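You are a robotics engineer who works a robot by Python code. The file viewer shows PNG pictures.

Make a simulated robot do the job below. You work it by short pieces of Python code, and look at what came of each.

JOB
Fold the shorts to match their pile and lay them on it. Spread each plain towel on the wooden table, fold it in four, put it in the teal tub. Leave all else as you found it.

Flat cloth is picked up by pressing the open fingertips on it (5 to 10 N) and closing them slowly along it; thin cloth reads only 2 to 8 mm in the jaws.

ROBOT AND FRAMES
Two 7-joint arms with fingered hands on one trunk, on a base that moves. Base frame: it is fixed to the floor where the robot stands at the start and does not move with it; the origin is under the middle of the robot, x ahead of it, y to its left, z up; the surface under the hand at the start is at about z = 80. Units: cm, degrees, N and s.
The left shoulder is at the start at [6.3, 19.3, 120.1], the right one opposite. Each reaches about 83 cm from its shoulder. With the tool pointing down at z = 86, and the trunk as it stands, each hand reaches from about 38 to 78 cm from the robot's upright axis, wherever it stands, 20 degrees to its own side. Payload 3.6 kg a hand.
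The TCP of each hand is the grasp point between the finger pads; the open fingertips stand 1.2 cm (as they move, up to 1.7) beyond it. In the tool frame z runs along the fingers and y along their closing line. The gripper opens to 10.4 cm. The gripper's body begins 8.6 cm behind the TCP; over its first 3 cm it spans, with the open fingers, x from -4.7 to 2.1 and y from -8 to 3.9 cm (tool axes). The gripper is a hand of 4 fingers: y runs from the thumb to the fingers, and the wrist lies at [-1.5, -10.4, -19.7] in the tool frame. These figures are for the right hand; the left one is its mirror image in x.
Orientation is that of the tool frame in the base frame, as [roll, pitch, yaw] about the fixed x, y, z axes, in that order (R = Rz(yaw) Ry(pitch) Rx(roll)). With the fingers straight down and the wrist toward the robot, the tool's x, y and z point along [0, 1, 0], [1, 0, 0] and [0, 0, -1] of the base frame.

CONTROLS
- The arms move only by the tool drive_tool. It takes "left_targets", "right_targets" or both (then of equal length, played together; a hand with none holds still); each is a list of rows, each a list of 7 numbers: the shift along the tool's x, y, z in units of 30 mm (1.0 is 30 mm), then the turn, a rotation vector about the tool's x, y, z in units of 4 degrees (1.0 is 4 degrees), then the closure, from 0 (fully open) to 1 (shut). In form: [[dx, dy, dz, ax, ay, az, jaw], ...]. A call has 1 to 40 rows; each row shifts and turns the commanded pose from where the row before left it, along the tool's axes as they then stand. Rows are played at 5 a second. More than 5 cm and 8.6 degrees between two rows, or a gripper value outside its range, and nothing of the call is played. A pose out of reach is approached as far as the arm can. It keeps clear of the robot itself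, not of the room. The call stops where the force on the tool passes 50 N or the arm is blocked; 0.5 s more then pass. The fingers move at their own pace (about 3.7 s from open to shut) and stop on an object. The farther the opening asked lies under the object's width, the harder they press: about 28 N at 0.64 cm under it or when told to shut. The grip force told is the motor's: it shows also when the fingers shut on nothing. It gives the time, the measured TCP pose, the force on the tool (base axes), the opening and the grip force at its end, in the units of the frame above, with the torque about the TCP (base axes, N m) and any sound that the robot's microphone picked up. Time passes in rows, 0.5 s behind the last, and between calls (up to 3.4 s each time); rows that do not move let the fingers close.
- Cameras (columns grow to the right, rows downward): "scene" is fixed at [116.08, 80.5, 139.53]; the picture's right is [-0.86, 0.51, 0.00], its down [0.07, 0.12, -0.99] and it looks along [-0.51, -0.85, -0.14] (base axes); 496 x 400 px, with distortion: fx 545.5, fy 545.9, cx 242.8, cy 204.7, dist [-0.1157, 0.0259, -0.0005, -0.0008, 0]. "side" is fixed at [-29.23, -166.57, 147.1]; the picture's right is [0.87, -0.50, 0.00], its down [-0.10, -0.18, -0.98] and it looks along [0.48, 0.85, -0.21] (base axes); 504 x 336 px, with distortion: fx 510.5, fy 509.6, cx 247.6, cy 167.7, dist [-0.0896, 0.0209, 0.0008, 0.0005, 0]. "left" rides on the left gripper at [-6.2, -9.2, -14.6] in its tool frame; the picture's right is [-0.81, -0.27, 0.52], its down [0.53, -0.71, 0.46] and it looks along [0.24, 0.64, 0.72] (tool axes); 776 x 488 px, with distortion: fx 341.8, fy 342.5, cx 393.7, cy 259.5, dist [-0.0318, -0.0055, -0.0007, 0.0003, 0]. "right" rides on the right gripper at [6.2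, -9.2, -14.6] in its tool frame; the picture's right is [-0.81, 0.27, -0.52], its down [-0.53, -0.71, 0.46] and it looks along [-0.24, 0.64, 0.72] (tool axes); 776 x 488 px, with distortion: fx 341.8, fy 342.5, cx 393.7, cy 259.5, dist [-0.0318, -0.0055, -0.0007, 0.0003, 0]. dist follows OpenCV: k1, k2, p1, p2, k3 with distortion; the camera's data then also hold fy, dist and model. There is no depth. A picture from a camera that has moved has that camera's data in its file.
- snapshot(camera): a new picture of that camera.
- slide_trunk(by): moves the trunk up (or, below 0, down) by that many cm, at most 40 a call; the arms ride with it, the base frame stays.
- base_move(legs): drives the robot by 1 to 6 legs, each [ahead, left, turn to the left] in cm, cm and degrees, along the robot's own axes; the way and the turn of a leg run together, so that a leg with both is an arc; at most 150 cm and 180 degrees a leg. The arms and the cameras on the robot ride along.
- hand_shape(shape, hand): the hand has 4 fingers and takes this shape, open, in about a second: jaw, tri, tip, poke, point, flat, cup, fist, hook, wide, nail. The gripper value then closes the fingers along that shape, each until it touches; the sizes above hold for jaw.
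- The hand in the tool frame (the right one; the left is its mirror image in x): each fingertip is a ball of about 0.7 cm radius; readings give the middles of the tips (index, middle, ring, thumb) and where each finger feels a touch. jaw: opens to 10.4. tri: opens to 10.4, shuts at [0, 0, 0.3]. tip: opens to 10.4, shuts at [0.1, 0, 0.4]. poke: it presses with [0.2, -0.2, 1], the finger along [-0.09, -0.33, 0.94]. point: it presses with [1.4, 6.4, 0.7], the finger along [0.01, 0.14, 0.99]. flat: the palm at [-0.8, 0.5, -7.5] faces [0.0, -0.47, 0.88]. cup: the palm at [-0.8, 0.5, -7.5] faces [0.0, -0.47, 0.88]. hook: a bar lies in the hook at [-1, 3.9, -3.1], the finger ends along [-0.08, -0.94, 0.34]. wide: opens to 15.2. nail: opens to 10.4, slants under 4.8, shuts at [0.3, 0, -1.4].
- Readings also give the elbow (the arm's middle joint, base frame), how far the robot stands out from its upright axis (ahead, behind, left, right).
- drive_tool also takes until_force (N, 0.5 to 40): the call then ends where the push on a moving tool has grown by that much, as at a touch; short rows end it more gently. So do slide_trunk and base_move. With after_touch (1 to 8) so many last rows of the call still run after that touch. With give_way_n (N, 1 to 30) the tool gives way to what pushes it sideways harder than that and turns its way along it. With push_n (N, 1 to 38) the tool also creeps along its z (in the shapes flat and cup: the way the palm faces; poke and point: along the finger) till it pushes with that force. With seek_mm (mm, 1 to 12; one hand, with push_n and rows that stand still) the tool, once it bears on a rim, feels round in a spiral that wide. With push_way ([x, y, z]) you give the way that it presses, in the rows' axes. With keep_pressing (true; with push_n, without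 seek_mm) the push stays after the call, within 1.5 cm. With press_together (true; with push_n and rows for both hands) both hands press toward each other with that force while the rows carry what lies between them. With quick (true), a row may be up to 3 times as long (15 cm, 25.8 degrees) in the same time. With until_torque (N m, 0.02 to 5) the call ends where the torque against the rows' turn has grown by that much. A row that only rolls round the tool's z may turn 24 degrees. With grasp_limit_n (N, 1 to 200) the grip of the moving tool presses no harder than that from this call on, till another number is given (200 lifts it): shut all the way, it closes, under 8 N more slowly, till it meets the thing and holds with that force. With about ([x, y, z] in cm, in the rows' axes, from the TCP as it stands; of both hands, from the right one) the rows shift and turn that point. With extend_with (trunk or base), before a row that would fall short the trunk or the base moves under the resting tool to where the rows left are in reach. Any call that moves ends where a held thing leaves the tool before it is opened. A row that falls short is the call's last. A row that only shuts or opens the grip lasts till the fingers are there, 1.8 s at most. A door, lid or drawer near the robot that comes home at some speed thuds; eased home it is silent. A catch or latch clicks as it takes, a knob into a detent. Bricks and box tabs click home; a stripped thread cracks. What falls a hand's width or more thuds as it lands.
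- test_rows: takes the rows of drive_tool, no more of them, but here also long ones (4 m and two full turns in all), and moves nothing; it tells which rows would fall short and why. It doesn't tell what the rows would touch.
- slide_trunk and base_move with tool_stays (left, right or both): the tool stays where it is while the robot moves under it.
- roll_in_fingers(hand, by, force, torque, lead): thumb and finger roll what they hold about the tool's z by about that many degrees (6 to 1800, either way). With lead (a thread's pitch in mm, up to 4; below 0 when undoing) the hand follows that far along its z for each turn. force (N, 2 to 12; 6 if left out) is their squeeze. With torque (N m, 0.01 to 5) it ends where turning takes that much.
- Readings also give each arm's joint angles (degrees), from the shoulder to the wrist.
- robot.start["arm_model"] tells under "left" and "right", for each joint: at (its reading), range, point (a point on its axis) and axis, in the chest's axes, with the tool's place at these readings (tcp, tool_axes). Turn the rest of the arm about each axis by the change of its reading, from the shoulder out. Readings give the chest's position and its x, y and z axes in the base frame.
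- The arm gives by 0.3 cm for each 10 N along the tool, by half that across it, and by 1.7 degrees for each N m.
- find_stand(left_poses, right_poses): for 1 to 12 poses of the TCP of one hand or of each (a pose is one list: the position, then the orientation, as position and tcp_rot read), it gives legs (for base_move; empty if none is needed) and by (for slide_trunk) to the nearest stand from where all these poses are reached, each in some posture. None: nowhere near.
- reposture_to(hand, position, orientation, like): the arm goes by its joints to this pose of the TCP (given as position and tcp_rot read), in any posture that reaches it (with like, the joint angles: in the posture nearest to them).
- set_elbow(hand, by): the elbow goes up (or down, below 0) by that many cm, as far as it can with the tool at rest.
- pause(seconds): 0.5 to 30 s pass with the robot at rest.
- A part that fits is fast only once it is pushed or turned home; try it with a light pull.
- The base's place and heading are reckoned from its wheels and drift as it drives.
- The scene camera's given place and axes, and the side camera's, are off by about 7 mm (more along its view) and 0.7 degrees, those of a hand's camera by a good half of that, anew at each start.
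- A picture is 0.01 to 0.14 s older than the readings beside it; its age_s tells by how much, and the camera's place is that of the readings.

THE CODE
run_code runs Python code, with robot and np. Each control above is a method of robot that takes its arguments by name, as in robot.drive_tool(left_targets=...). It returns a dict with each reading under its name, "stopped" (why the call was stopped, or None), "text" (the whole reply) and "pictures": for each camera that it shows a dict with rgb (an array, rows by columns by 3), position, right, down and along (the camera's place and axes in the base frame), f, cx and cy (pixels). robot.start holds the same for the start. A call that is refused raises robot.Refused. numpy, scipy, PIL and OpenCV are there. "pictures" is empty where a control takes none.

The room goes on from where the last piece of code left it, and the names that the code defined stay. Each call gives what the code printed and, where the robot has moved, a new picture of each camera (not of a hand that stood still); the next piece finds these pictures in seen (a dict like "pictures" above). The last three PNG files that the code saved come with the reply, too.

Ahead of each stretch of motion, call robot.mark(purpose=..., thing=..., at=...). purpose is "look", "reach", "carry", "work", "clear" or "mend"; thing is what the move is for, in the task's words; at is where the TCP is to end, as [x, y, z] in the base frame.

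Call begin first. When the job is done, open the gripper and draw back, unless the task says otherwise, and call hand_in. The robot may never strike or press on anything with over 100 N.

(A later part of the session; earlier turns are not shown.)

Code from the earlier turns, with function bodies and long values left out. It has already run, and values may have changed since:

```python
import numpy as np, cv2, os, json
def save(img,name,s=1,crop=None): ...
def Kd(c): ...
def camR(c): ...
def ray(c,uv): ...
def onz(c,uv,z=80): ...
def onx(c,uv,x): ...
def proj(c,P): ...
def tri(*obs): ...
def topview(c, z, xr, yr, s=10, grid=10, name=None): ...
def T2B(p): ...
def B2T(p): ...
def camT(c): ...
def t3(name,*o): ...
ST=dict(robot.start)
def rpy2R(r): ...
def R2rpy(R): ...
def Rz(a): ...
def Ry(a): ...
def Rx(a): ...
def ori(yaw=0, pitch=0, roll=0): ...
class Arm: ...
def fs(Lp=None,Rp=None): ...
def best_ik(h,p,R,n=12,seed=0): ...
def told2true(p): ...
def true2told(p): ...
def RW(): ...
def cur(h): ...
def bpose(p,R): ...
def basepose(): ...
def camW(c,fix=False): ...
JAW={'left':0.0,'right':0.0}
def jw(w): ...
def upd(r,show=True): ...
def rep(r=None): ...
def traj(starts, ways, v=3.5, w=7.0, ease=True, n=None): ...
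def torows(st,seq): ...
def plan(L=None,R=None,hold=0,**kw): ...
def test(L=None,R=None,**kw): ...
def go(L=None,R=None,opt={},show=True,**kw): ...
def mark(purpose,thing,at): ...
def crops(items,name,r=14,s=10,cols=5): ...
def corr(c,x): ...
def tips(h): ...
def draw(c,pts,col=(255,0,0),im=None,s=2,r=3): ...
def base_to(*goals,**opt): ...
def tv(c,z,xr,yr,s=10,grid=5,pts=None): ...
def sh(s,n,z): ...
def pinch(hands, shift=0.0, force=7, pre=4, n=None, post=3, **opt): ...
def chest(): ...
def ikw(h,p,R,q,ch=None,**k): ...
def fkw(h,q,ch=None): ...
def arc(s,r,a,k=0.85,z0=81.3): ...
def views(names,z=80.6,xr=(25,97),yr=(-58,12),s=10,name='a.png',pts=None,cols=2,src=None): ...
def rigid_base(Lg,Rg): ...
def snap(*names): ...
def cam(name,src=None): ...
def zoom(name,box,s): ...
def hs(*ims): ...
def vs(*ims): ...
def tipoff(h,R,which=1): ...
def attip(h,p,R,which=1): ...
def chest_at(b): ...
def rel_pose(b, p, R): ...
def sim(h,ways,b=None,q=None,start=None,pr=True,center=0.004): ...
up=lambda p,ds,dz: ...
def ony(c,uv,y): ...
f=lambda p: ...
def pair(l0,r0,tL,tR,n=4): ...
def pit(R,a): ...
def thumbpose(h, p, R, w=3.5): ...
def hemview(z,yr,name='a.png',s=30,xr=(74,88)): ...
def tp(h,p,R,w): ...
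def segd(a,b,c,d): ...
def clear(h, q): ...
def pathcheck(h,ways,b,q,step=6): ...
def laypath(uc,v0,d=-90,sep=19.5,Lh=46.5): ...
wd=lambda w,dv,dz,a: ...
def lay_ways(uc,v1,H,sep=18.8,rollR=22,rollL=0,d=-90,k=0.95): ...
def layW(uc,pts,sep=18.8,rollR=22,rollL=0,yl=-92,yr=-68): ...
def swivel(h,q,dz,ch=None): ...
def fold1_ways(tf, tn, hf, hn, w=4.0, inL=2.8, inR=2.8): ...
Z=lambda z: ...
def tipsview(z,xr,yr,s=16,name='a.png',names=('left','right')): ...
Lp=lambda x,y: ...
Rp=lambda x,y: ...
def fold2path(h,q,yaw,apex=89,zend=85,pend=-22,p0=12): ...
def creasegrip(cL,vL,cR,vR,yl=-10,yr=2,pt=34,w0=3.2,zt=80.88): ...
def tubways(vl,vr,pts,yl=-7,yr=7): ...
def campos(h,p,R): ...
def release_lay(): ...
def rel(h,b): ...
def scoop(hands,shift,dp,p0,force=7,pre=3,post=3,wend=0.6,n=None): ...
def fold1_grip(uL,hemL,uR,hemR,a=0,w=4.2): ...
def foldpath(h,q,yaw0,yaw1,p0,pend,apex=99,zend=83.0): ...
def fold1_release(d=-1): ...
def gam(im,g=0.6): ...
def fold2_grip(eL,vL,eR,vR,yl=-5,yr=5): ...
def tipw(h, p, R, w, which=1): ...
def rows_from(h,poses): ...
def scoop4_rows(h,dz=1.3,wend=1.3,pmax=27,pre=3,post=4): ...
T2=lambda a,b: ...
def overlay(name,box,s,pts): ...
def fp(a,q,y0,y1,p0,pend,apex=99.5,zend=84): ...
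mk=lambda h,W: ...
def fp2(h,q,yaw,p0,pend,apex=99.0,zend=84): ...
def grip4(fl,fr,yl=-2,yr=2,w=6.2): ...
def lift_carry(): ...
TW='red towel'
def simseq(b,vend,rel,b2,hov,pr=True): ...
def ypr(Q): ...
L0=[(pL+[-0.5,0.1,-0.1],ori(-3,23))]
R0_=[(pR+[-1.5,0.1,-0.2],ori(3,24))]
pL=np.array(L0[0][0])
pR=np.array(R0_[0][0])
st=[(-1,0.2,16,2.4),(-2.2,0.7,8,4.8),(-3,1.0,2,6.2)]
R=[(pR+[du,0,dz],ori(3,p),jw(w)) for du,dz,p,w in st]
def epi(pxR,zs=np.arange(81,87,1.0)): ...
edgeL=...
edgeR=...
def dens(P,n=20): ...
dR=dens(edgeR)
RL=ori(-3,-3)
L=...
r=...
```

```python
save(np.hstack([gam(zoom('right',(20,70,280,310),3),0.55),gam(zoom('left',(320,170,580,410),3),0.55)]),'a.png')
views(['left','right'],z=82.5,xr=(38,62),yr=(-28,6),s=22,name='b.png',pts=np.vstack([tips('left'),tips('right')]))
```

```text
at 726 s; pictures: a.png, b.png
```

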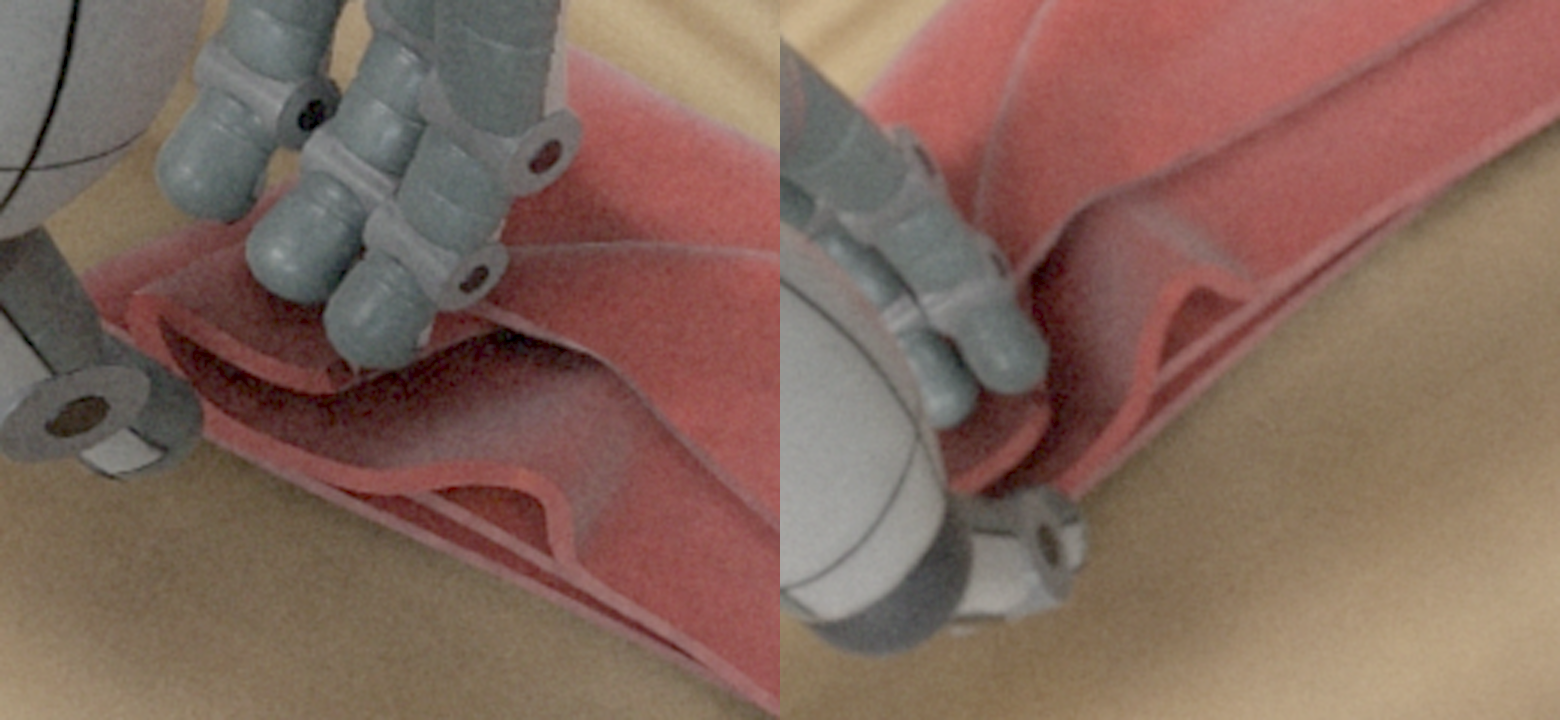

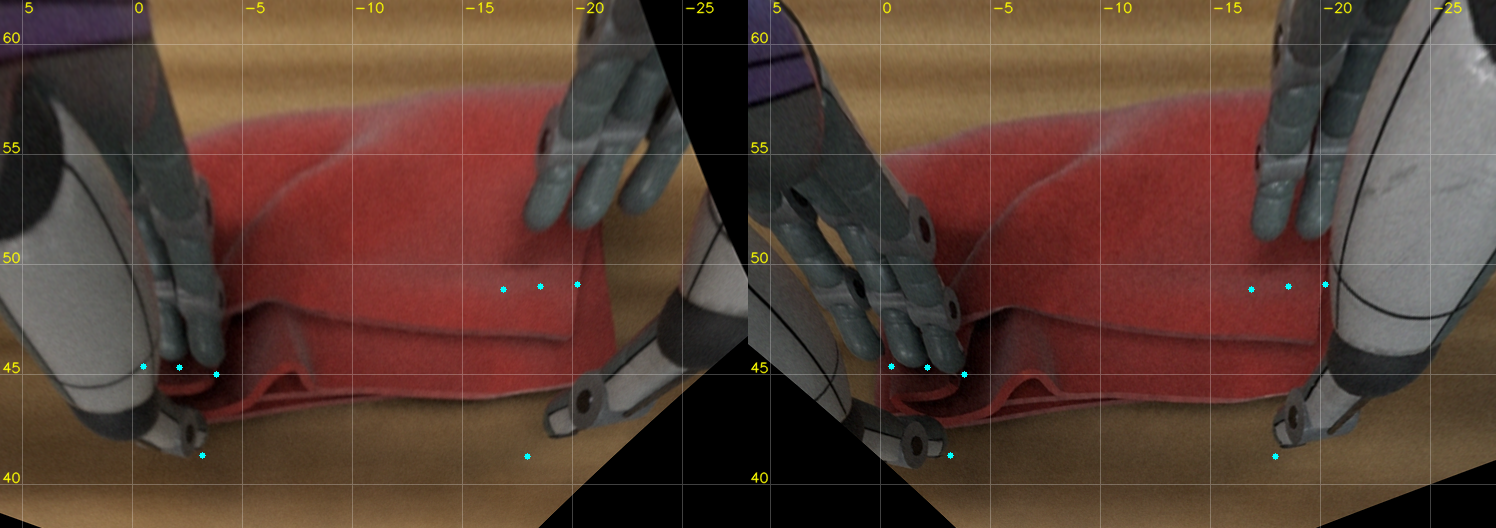

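```python
L=[tipw('left',(45.2,-1.6,83.05),RL,3.0),tipw('left',(44.9,0.3,83.0),RL,3.0)]
r=test(L,None,n=6,ease=False)
if 'every row' in r['text']:
    r=go(L,None,n=6,ease=False); print(r['stopped'],tips('left').round(1))
    snap(); 
    save(np.hstack([gam(zoom('scene',(190,300,350,400),5),0.7),gam(zoom('side',(170,220,330,320),5),0.7)]),'a.png')
    views(['left','right'],z=82.5,xr=(38,62),yr=(-28,6),s=22,name='b.png',pts=np.vstack([tips('left'),tips('right')]))
```

```text
6 rows: every row is in reach
left fingertips at the last pose, as now bent (base frame): [[41.5, -18.9, 83.1], [42.3, -17.4, 83.0], [43.0, -15.8, 83.4], [38.0, -16.7, 83.4]]
6 rows
left [42.7 -0.7 83.5] z [-0.06  0.   -1.  ] y [ 1.   -0.05 -0.06] F [0.3 0.3 0.3] w 2.92 g 0.1 q [104, 44, -120, 137, 22, -79, 107]
right [ 45.1 -17.6  85.7] z [ 0.03  0.   -1.  ] y [1.   0.05 0.03] F [ 0.2 -0.2  0.1] w 6.21 g 0.1 q [64, 39, -74, 135, 11, -95, 76]
t 727.9 base [  6.1 -10.9  -0. ] chest [6.44, -15.93, 121.17] [0.8474, -0.3207, -0.4231] out [46.0, 26.0, 46.0, 44.0]
None [[44.8 -1.5 83. ]
 [44.9  0.3 83. ]
 [44.9  2.  83.3]
 [40.4 -0.6 83.4]]
at 728 s; pictures: scene, left, side, a.png, b.png
```

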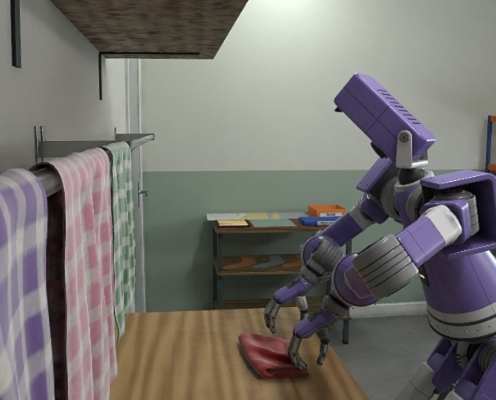

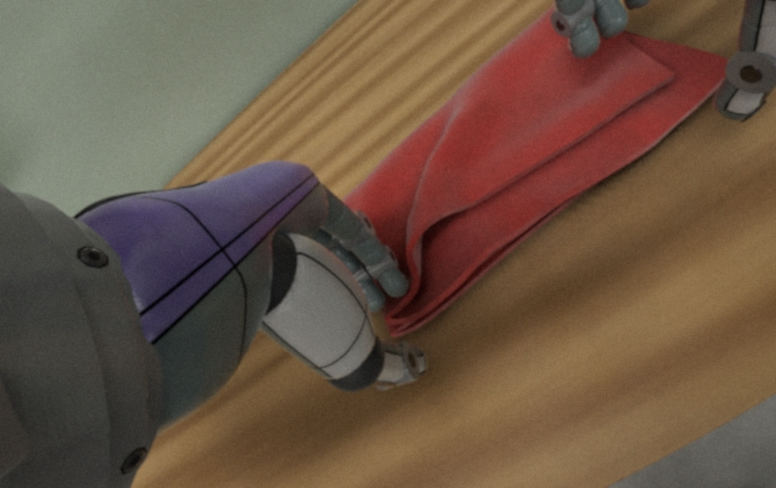

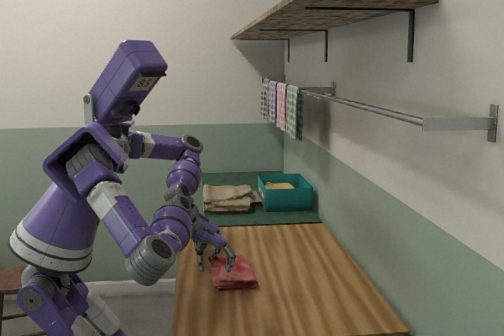

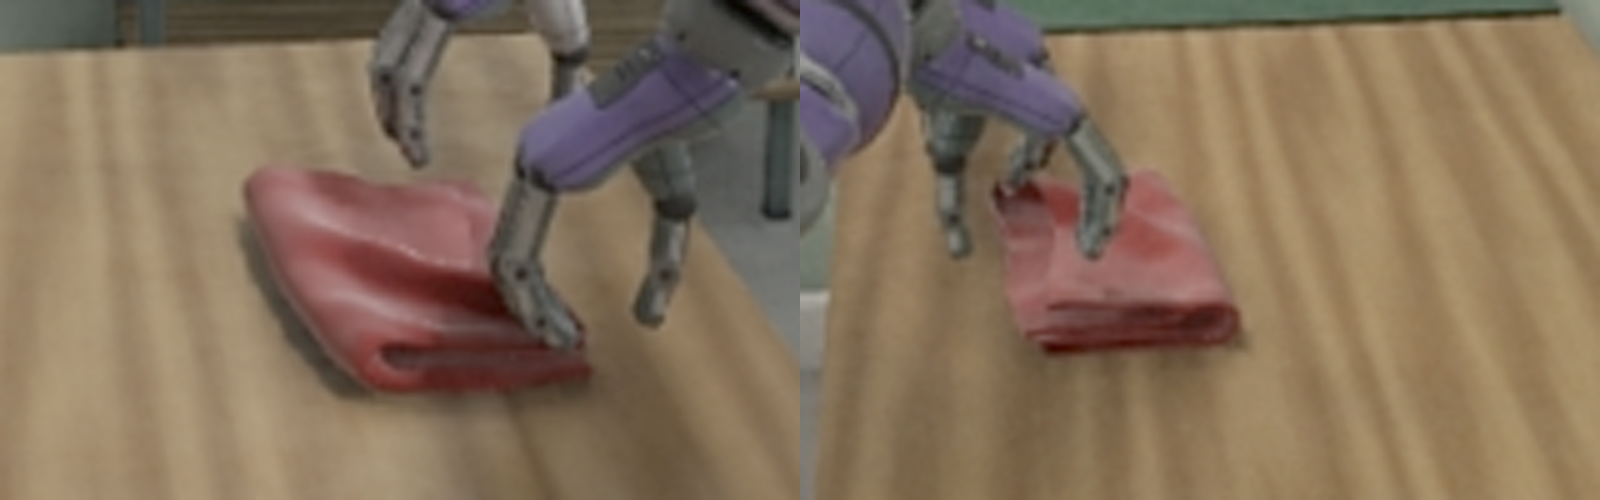

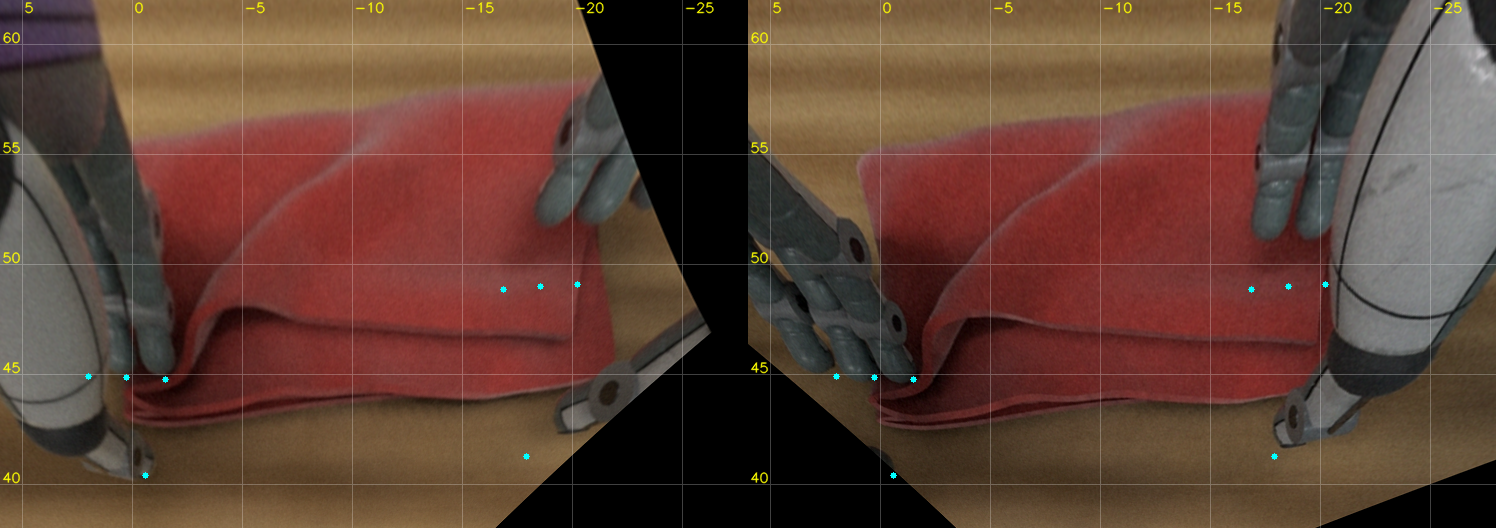

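```python
L=[tipw('left',(45.2,0.2,85.0),ori(-3,-1),3.8),tipw('left',(49.1,-2.4,85.6),ori(-2,3),6.2)]
R=[tipw('right',(49.4,-18.3,85.4),ori(3,2),6.2),tipw('right',(50.3,-18.3,85.2),ori(2,3),6.2)]
r=test(L,R,n=7,ease=False)
if 'every row' in r['text']:
    mark('reach',TW,(47,-3.4,82))
    r=go(L,R,n=7,ease=False); print(r['stopped'],tips('left').round(1))
    snap(); 
    save(np.hstack([gam(zoom('scene',(190,300,350,400),5),0.7),gam(zoom('side',(170,220,330,320),5),0.7)]),'a.png')
    views(['left','right'],z=82.0,xr=(38,62),yr=(-28,6),s=22,name='b.png',pts=np.vstack([tips('left'),tips('right')]))
```

```text
7 rows: every row is in reach
left fingertips at the last pose, as now bent (base frame): [[43.1, -22.3, 85.6], [43.8, -20.7, 85.6], [44.5, -19.2, 86.0], [39.2, -20.0, 85.4]]
right fingertips at the last pose, as now bent (base frame): [[41.3, -35.0, 85.2], [40.7, -36.6, 85.2], [40.2, -38.2, 85.6], [33.9, -33.2, 84.9]]
7 rows
left [45.3 -3.4 85.9] z [ 0.06 -0.   -1.  ] y [ 1.   -0.05  0.06] F [0.1 0.8 0. ] w 6.14 g 0.0 q [106, 39, -117, 137, 20, -85, 109]
right [ 46.4 -17.3  85.4] z [ 0.05  0.01 -1.  ] y [1.   0.04 0.05] F [ 0.1 -0.7  0.3] w 6.21 g 0.1 q [64, 38, -73, 133, 10, -94, 76]
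t 729.7 base [  6.1 -10.9  -0. ] chest [6.5, -15.96, 120.98] [0.846, -0.3202, -0.4263] out [47.0, 26.0, 44.0, 43.0]
None [[49.  -4.2 85.7]
 [49.2 -2.5 85.8]
 [49.2 -0.8 86.1]
 [41.4 -3.1 85.3]]
at 730 s; pictures: scene, right, left, side, a.png, b.png
```

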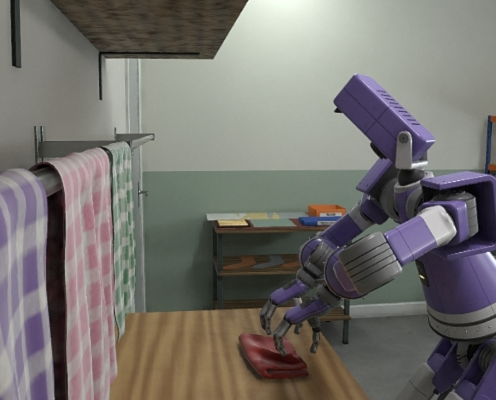

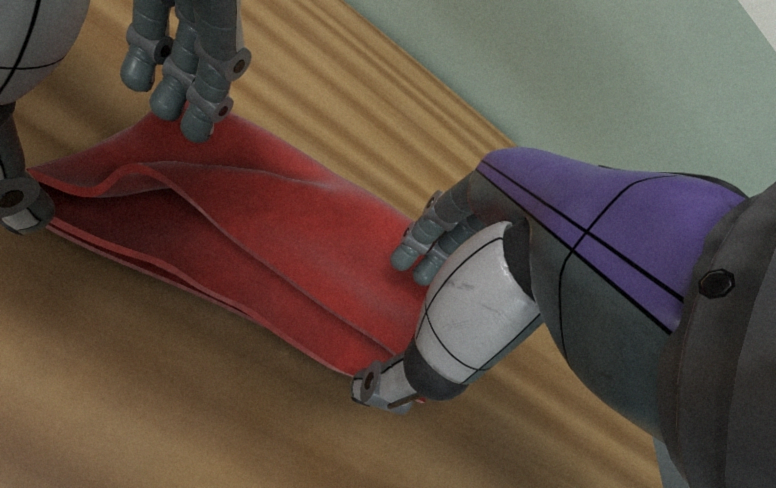

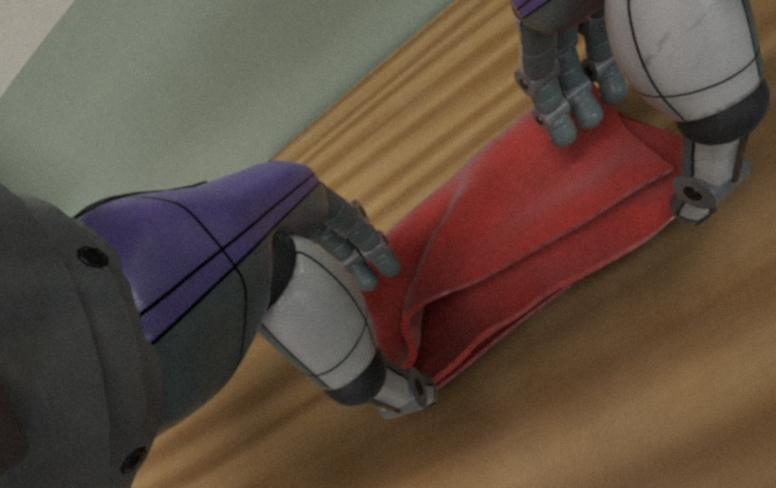

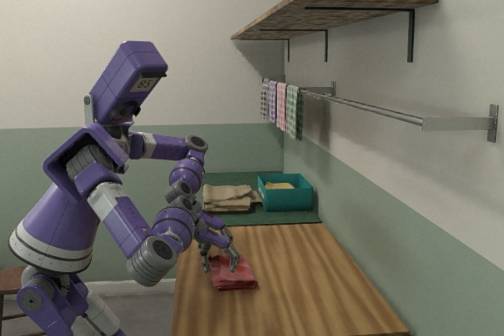

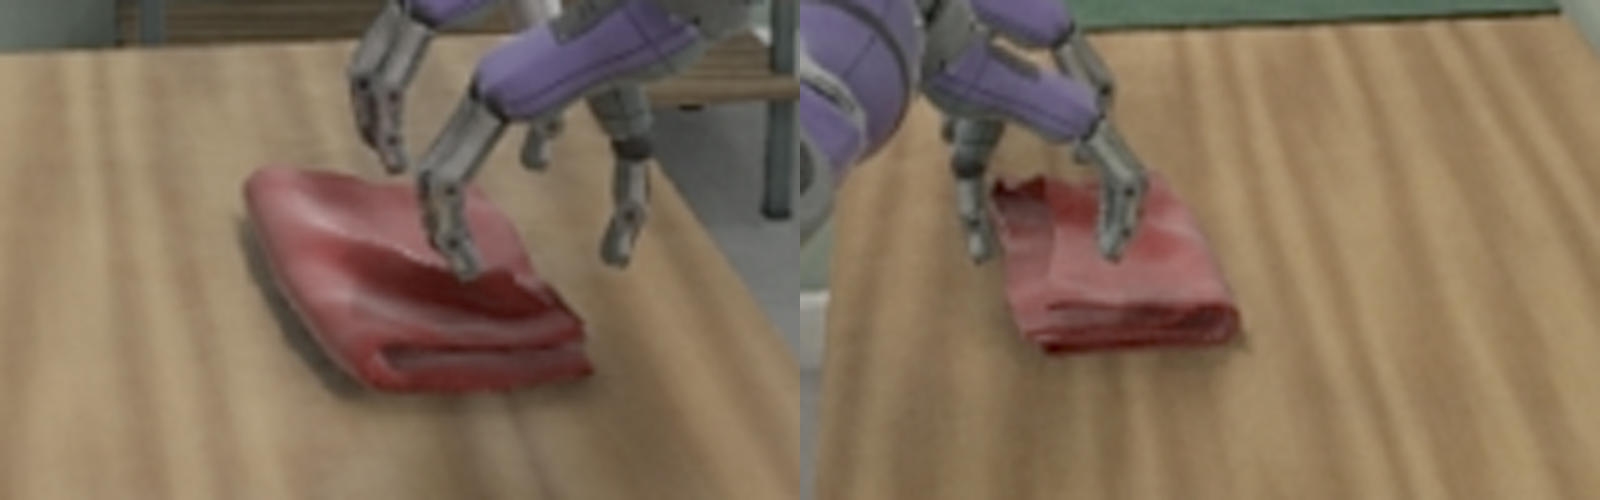

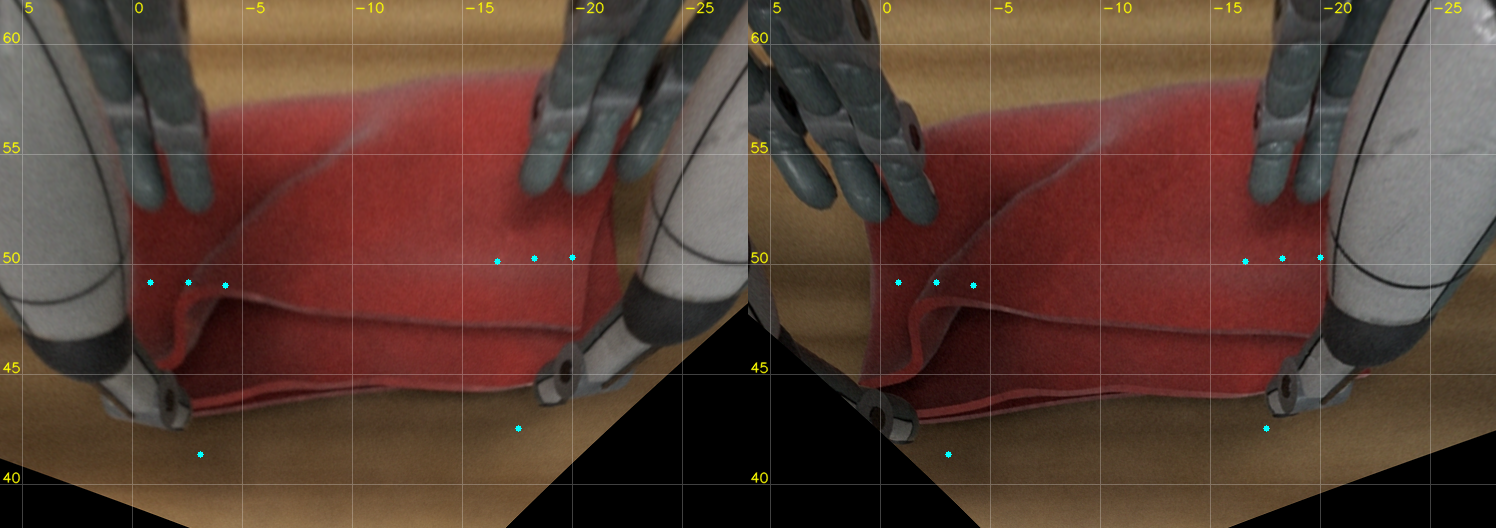

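```python
w=6.2
L=[tipw('left',(49.0,-2.3,84.9),ori(-3,4),w),tipw('left',(49.0,-2.3,83.9),ori(-3,5),w),tipw('left',(49.0,-2.3,82.1),ori(-3,7),w)]
R=[tipw('right',(50.3,-18.3,83.2),ori(2,5),w),tipw('right',(50.1,-19.4,82.6),ori(2,6),w),tipw('right',(50.1,-19.5,82.1),ori(2,7),w)]
r=test(L,R,n=7,ease=False)
if 'every row' in r['text']:
    r=go(L,R,n=7,ease=False); print(r['stopped'])
    r=robot.drive_tool(left_targets=[[0,0,0,0,0,0,JAW['left']]]*4,right_targets=[[0,0,0,0,0,0,JAW['right']]]*4,push_n=6,keep_pressing=True); upd(r)
    print(tips('left').round(2)); print(tips('right').round(2))
    snap(); views(['left','right'],z=81.3,xr=(38,62),yr=(-28,6),s=22,name='b.png',pts=np.vstack([tips('left'),tips('right')]))
```

```text
7 rows: every row is in reach
left fingertips at the last pose, as now bent (base frame): [[44.5, -22.7, 82.0], [45.2, -21.1, 82.0], [45.9, -19.6, 82.4], [37.8, -19.0, 81.2]]
right fingertips at the last pose, as now bent (base frame): [[40.7, -36.1, 82.1], [40.1, -37.7, 82.1], [39.5, -39.3, 82.5], [33.3, -34.3, 81.3]]
7 rows
left [45.  -3.1 82.1] z [ 0.13 -0.01 -0.99] y [ 0.99 -0.04  0.13] F [0.2 0.4 1.7] w 6.19 g 0.2 q [99, 38, -121, 133, 7, -85, 112]
right [ 46.2 -18.5  82.1] z [ 0.12 -0.   -0.99] y [0.99 0.04 0.12] F [-0.1  0.8  2.8] w 6.22 g 0.1 q [60, 41, -78, 131, 0, -88, 79]
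t 731.5 base [  6.1 -10.9  -0. ] chest [6.45, -15.91, 121.07] [0.8467, -0.3206, -0.4246] out [46.0, 26.0, 44.0, 44.0]
None
left [45.1 -3.1 81.8] z [ 0.13 -0.01 -0.99] y [ 0.99 -0.04  0.13] F [-0.1  0.4  4.3] w 6.15 g 0.1 q [98, 38, -121, 132, 7, -85, 112]
right [ 46.3 -18.5  81.9] z [ 0.12 -0.   -0.99] y [0.99 0.04 0.12] F [-1.2  0.7  4.6] w 6.31 g 0.0 q [60, 41, -78, 130, -1, -87, 79]
t 732.8 base [  6.1 -10.9  -0. ] chest [6.41, -15.9, 121.07] [0.8468, -0.3206, -0.4243] out [46.0, 26.0, 44.0, 44.0]
[[48.84 -3.89 81.92]
 [48.99 -2.22 81.99]
 [48.97 -0.5  82.3 ]
 [41.25 -2.77 80.94]]
[[ 50.01 -17.79  82.01]
 [ 50.14 -19.47  82.01]
 [ 50.17 -21.18  82.41]
 [ 42.42 -18.66  81.13]]
at 733 s; pictures: scene, right, left, side, b.png
```

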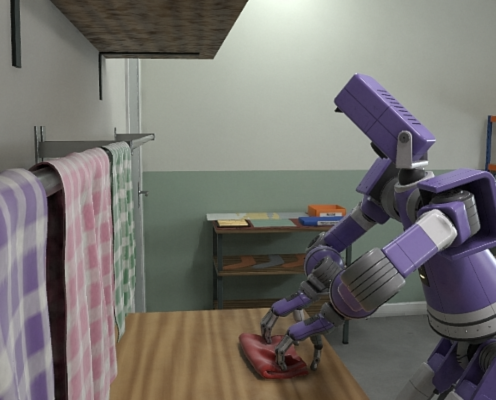

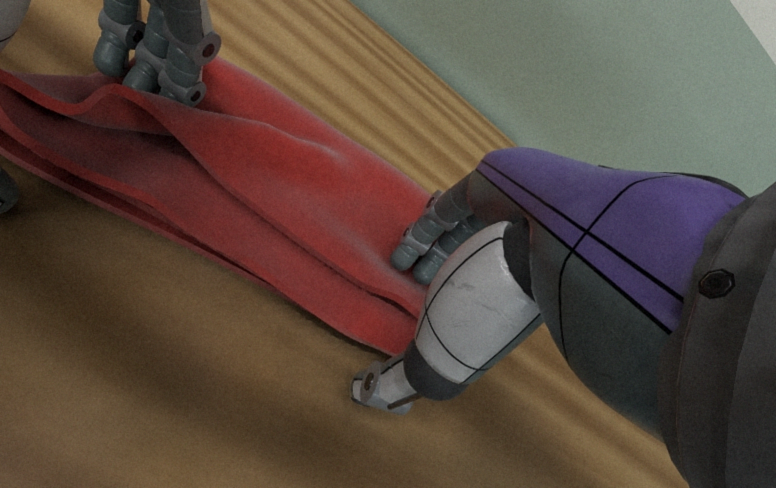

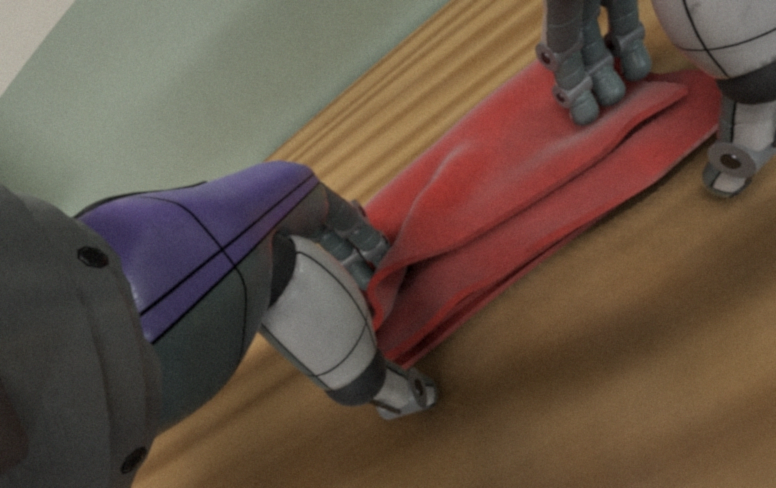

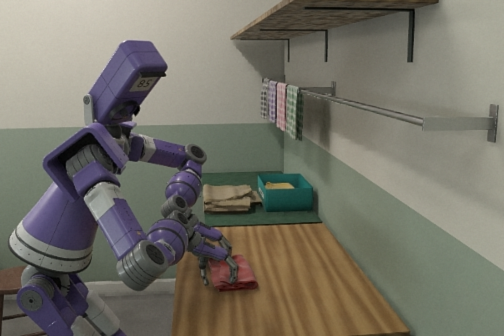

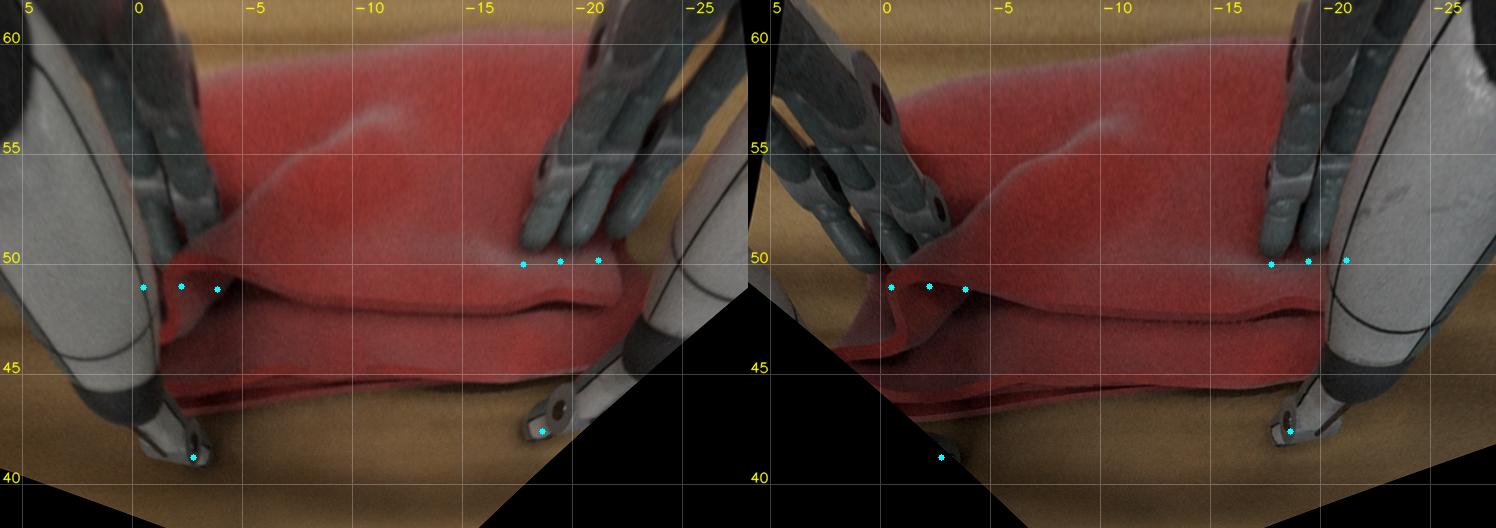

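```python
rl,_=scoop4_rows('left'); rr,_=scoop4_rows('right')
r=robot.drive_tool(left_targets=rl,right_targets=rr,push_n=7); JAW['left']=JAW['right']=1.0; upd(r); print(r['stopped'])
print(tips('left').round(2)); print(tips('right').round(2))
snap('left','right')
save(np.hstack([gam(zoom('left',(300,60,776,420),1.65),0.65),gam(zoom('right',(0,40,476,400),1.65),0.65)]),'a.png')
```

```text
left [47.4 -3.3 81.7] z [ 0.45 -0.02 -0.89] y [ 0.89 -0.04  0.45] F [-1.3 -0.5  7.2] w 0.99 g 28.6 q [90, 35, -126, 127, -20, -95, 117]
right [ 48.6 -18.5  81.7] z [ 0.45  0.01 -0.89] y [0.89 0.03 0.45] F [-1.6  0.6  7.2] w 1.1 g 27.8 q [53, 41, -83, 126, -31, -81, 87]
t 737.4 base [  6.1 -10.9  -0. ] chest [6.36, -15.9, 121.07] [0.847, -0.3206, -0.424] out [46.0, 26.0, 42.0, 44.0]
None
[[48.72 -3.63 81.92]
 [48.68 -2.22 81.97]
 [48.27 -0.51 82.04]
 [47.11 -3.53 81.61]]
[[ 50.19 -17.85  82.08]
 [ 50.05 -19.54  82.02]
 [ 49.56 -21.29  82.07]
 [ 48.13 -18.21  81.51]]
at 738 s; pictures: scene, right, left, side, a.png
```

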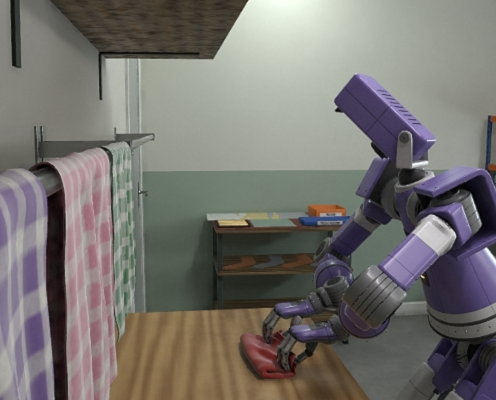

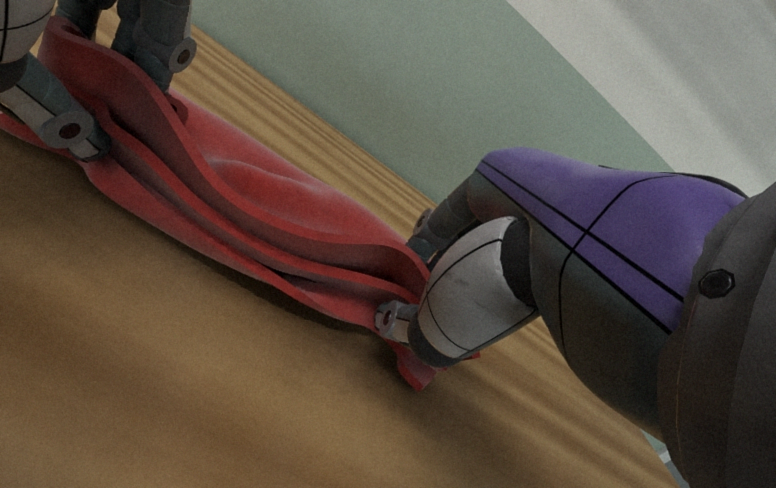

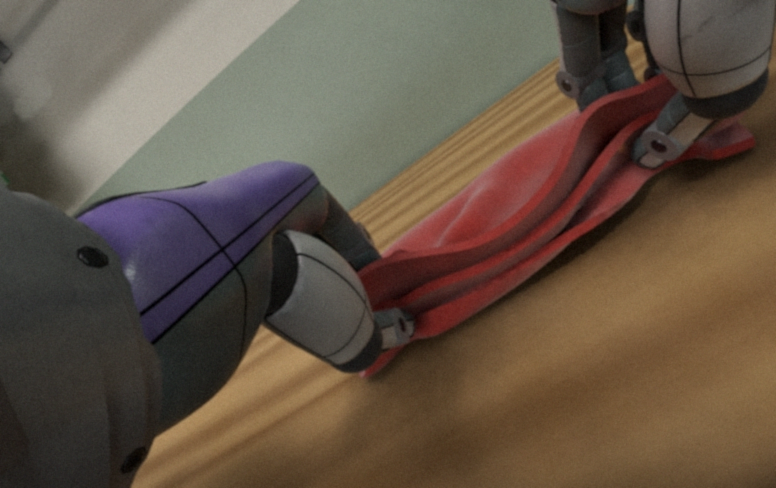

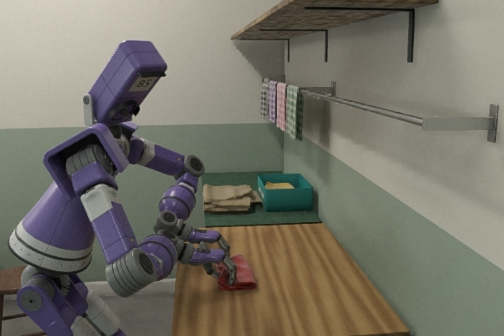

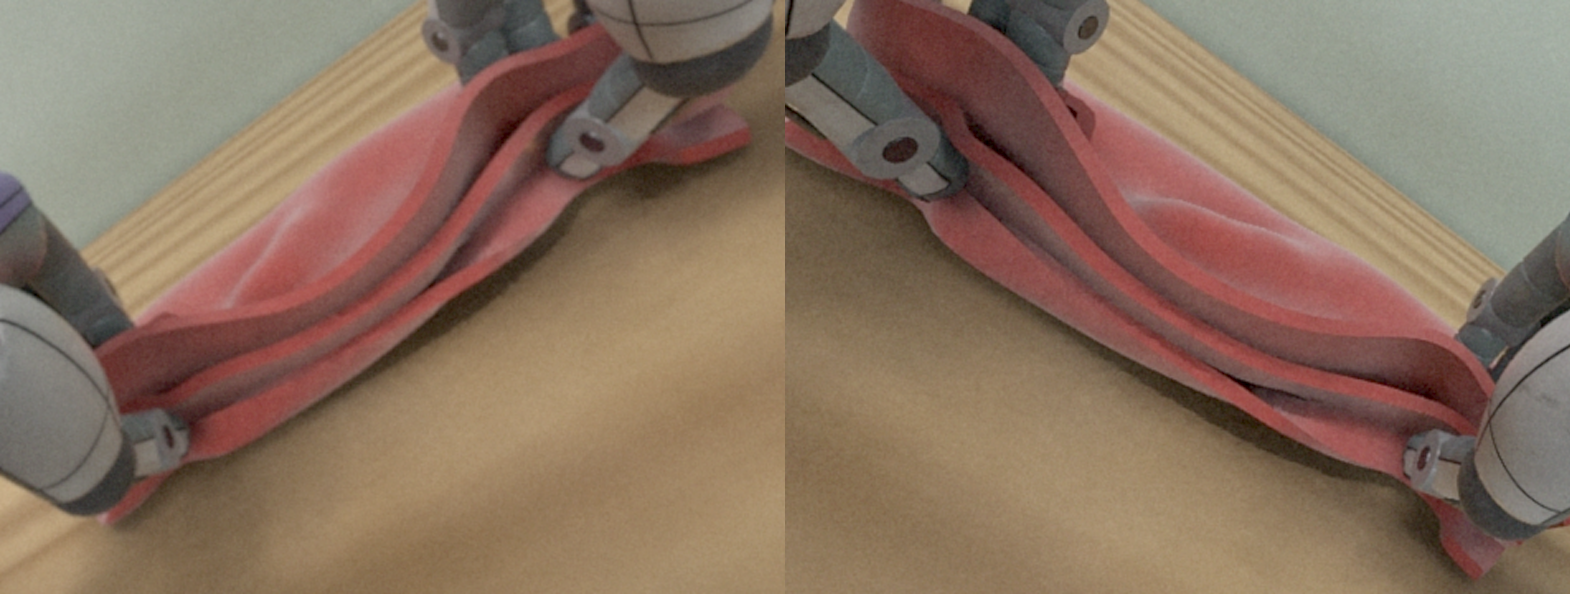

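```python
print(ST['left_fingertips'],ST['right_fingertips'])
pL,QL=cur('left'); pR,QR=cur('right')
L=[(pL+[0.7,0,3.0],QL)]; R=[(pR+[0.7,0,3.0],QR)]
mark('carry',TW,L[0][0])
r=go(L,R,v=1.0); print(r['stopped'])
snap()
save(np.hstack([gam(zoom('left',(300,60,776,420),1.65),0.65),gam(zoom('right',(0,40,476,400),1.65),0.65)]),'a.png')
save(np.hstack([gam(zoom('scene',(190,300,350,400),5),0.7),gam(zoom('side',(170,220,330,320),5),0.7)]),'b.png')
```

```text
[[-0.24, 1.29, 0.44], [1.16, 1.21, 0.35], [2.85, 0.81, 0.06], [-0.22, -0.29, -0.01]] [[0.59, 1.64, 0.42], [-1.09, 1.43, 0.39], [-2.83, 0.96, 0.11], [0.3, -0.47, -0.01]]
5 rows
left [48.3 -3.3 84.4] z [ 0.45 -0.02 -0.89] y [ 0.89 -0.04  0.45] F [ 0.3  0.1 -0.2] w 0.63 g 27.7 q [90, 38, -120, 131, -18, -94, 111]
right [ 49.4 -18.5  84.5] z [ 0.45  0.01 -0.89] y [0.89 0.03 0.45] F [0.2 0.1 0.2] w 0.65 g 27.8 q [55, 42, -80, 129, -27, -83, 84]
t 739.0 base [  6.1 -10.9  -0. ] chest [6.47, -15.94, 121.08] [0.8467, -0.3205, -0.4247] out [46.0, 26.0, 44.0, 44.0]
None
at 739 s; pictures: scene, right, left, side, a.png, b.png
```

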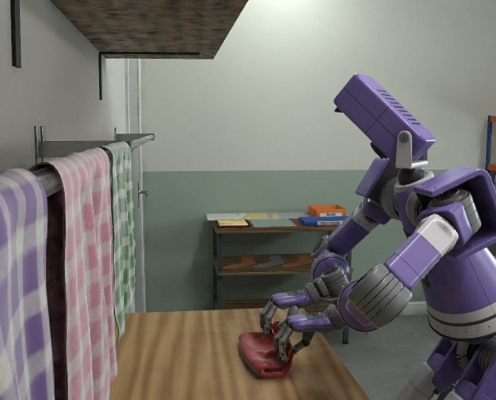

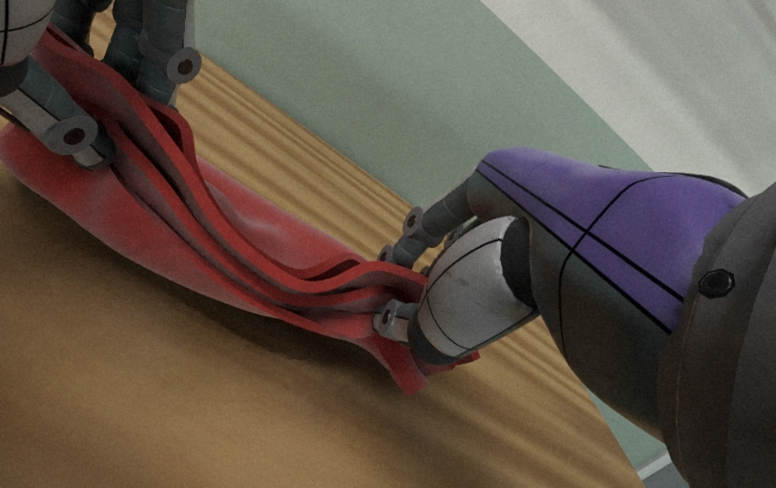

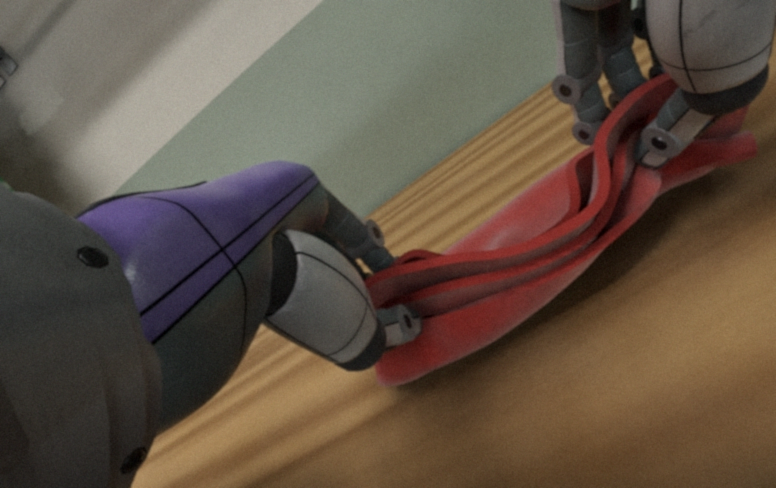

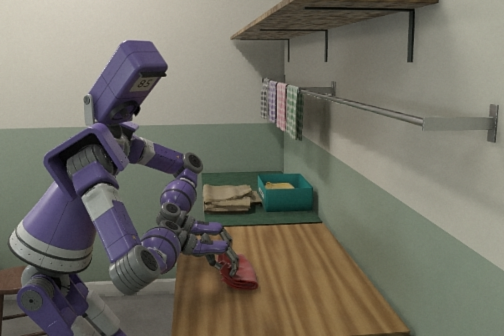

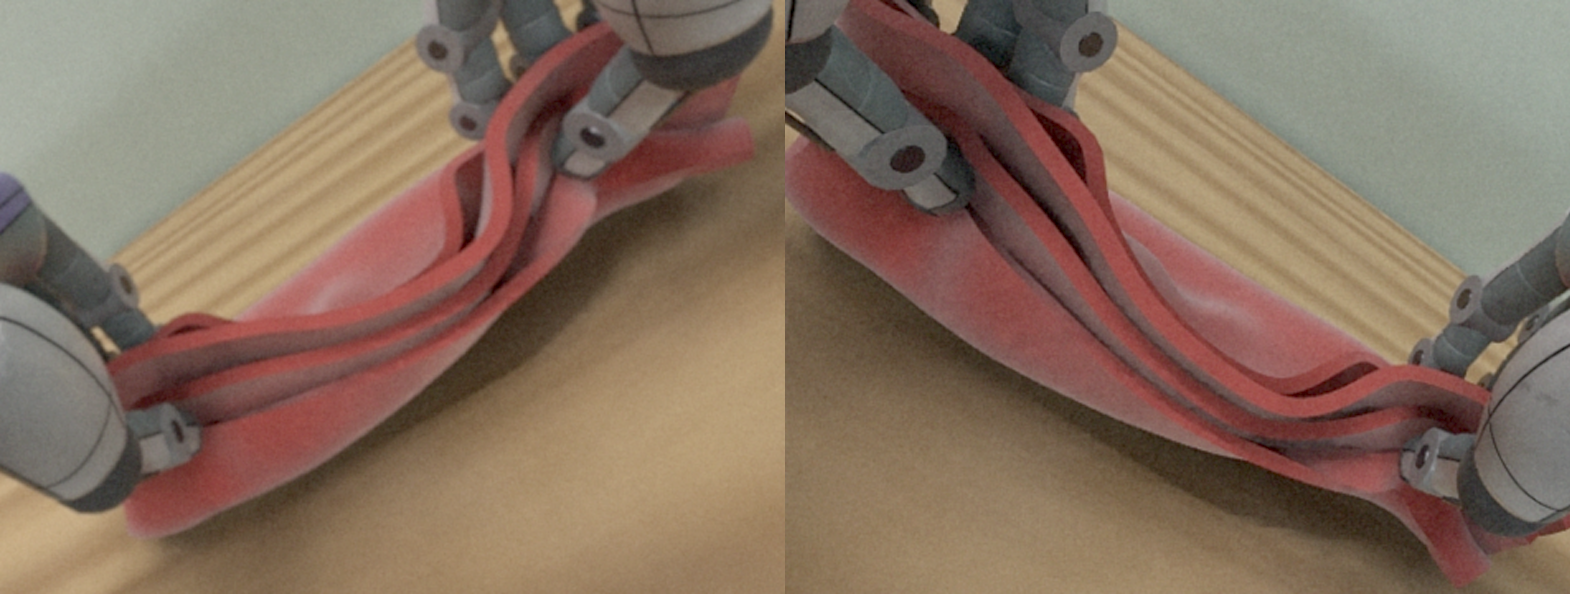

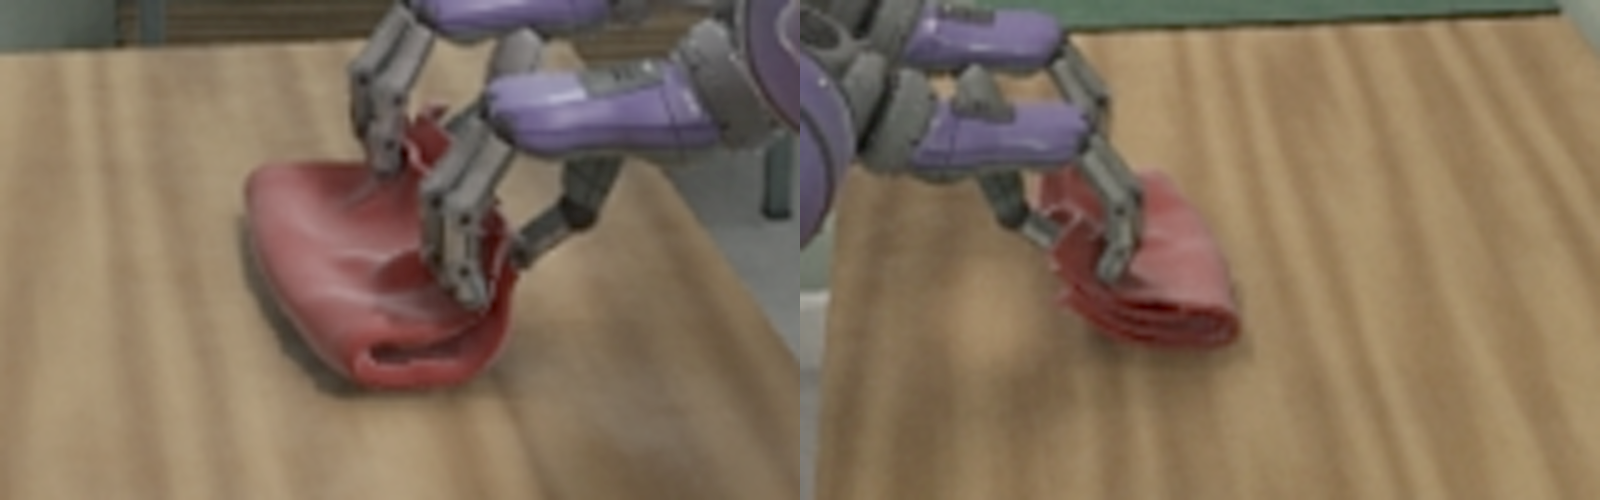

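```python
pL,QL=cur('left'); pR,QR=cur('right')
L=[(pL+[2.3,0,4.3],QL)]; R=[(pR+[2.3,0,4.3],QR)]
r=go(L,R,v=1.2); print(r['stopped'])
snap()
save(np.hstack([gam(zoom('left',(300,60,776,420),1.65),0.65),gam(zoom('right',(0,40,476,400),1.65),0.65)]),'a.png')
save(np.hstack([gam(zoom('scene',(190,290,350,390),5),0.7),gam(zoom('side',(170,210,330,310),5),0.7)]),'b.png')
```

```text
6 rows
left [50.5 -3.2 88.6] z [ 0.44 -0.02 -0.9 ] y [ 0.89 -0.04  0.44] F [ 0.4 -0.1 -0.3] w 0.61 g 27.3 q [97, 40, -116, 135, -10, -92, 108]
right [ 51.6 -18.5  88.8] z [ 0.45  0.01 -0.89] y [0.89 0.03 0.45] F [0.4 0.5 0.3] w 0.56 g 27.7 q [61, 42, -77, 133, -18, -86, 80]
t 740.7 base [  6.1 -10.9  -0. ] chest [6.48, -15.94, 121.09] [0.8467, -0.3205, -0.4246] out [49.0, 26.0, 44.0, 45.0]
None
at 741 s; pictures: scene, right, left, side, a.png, b.png
```

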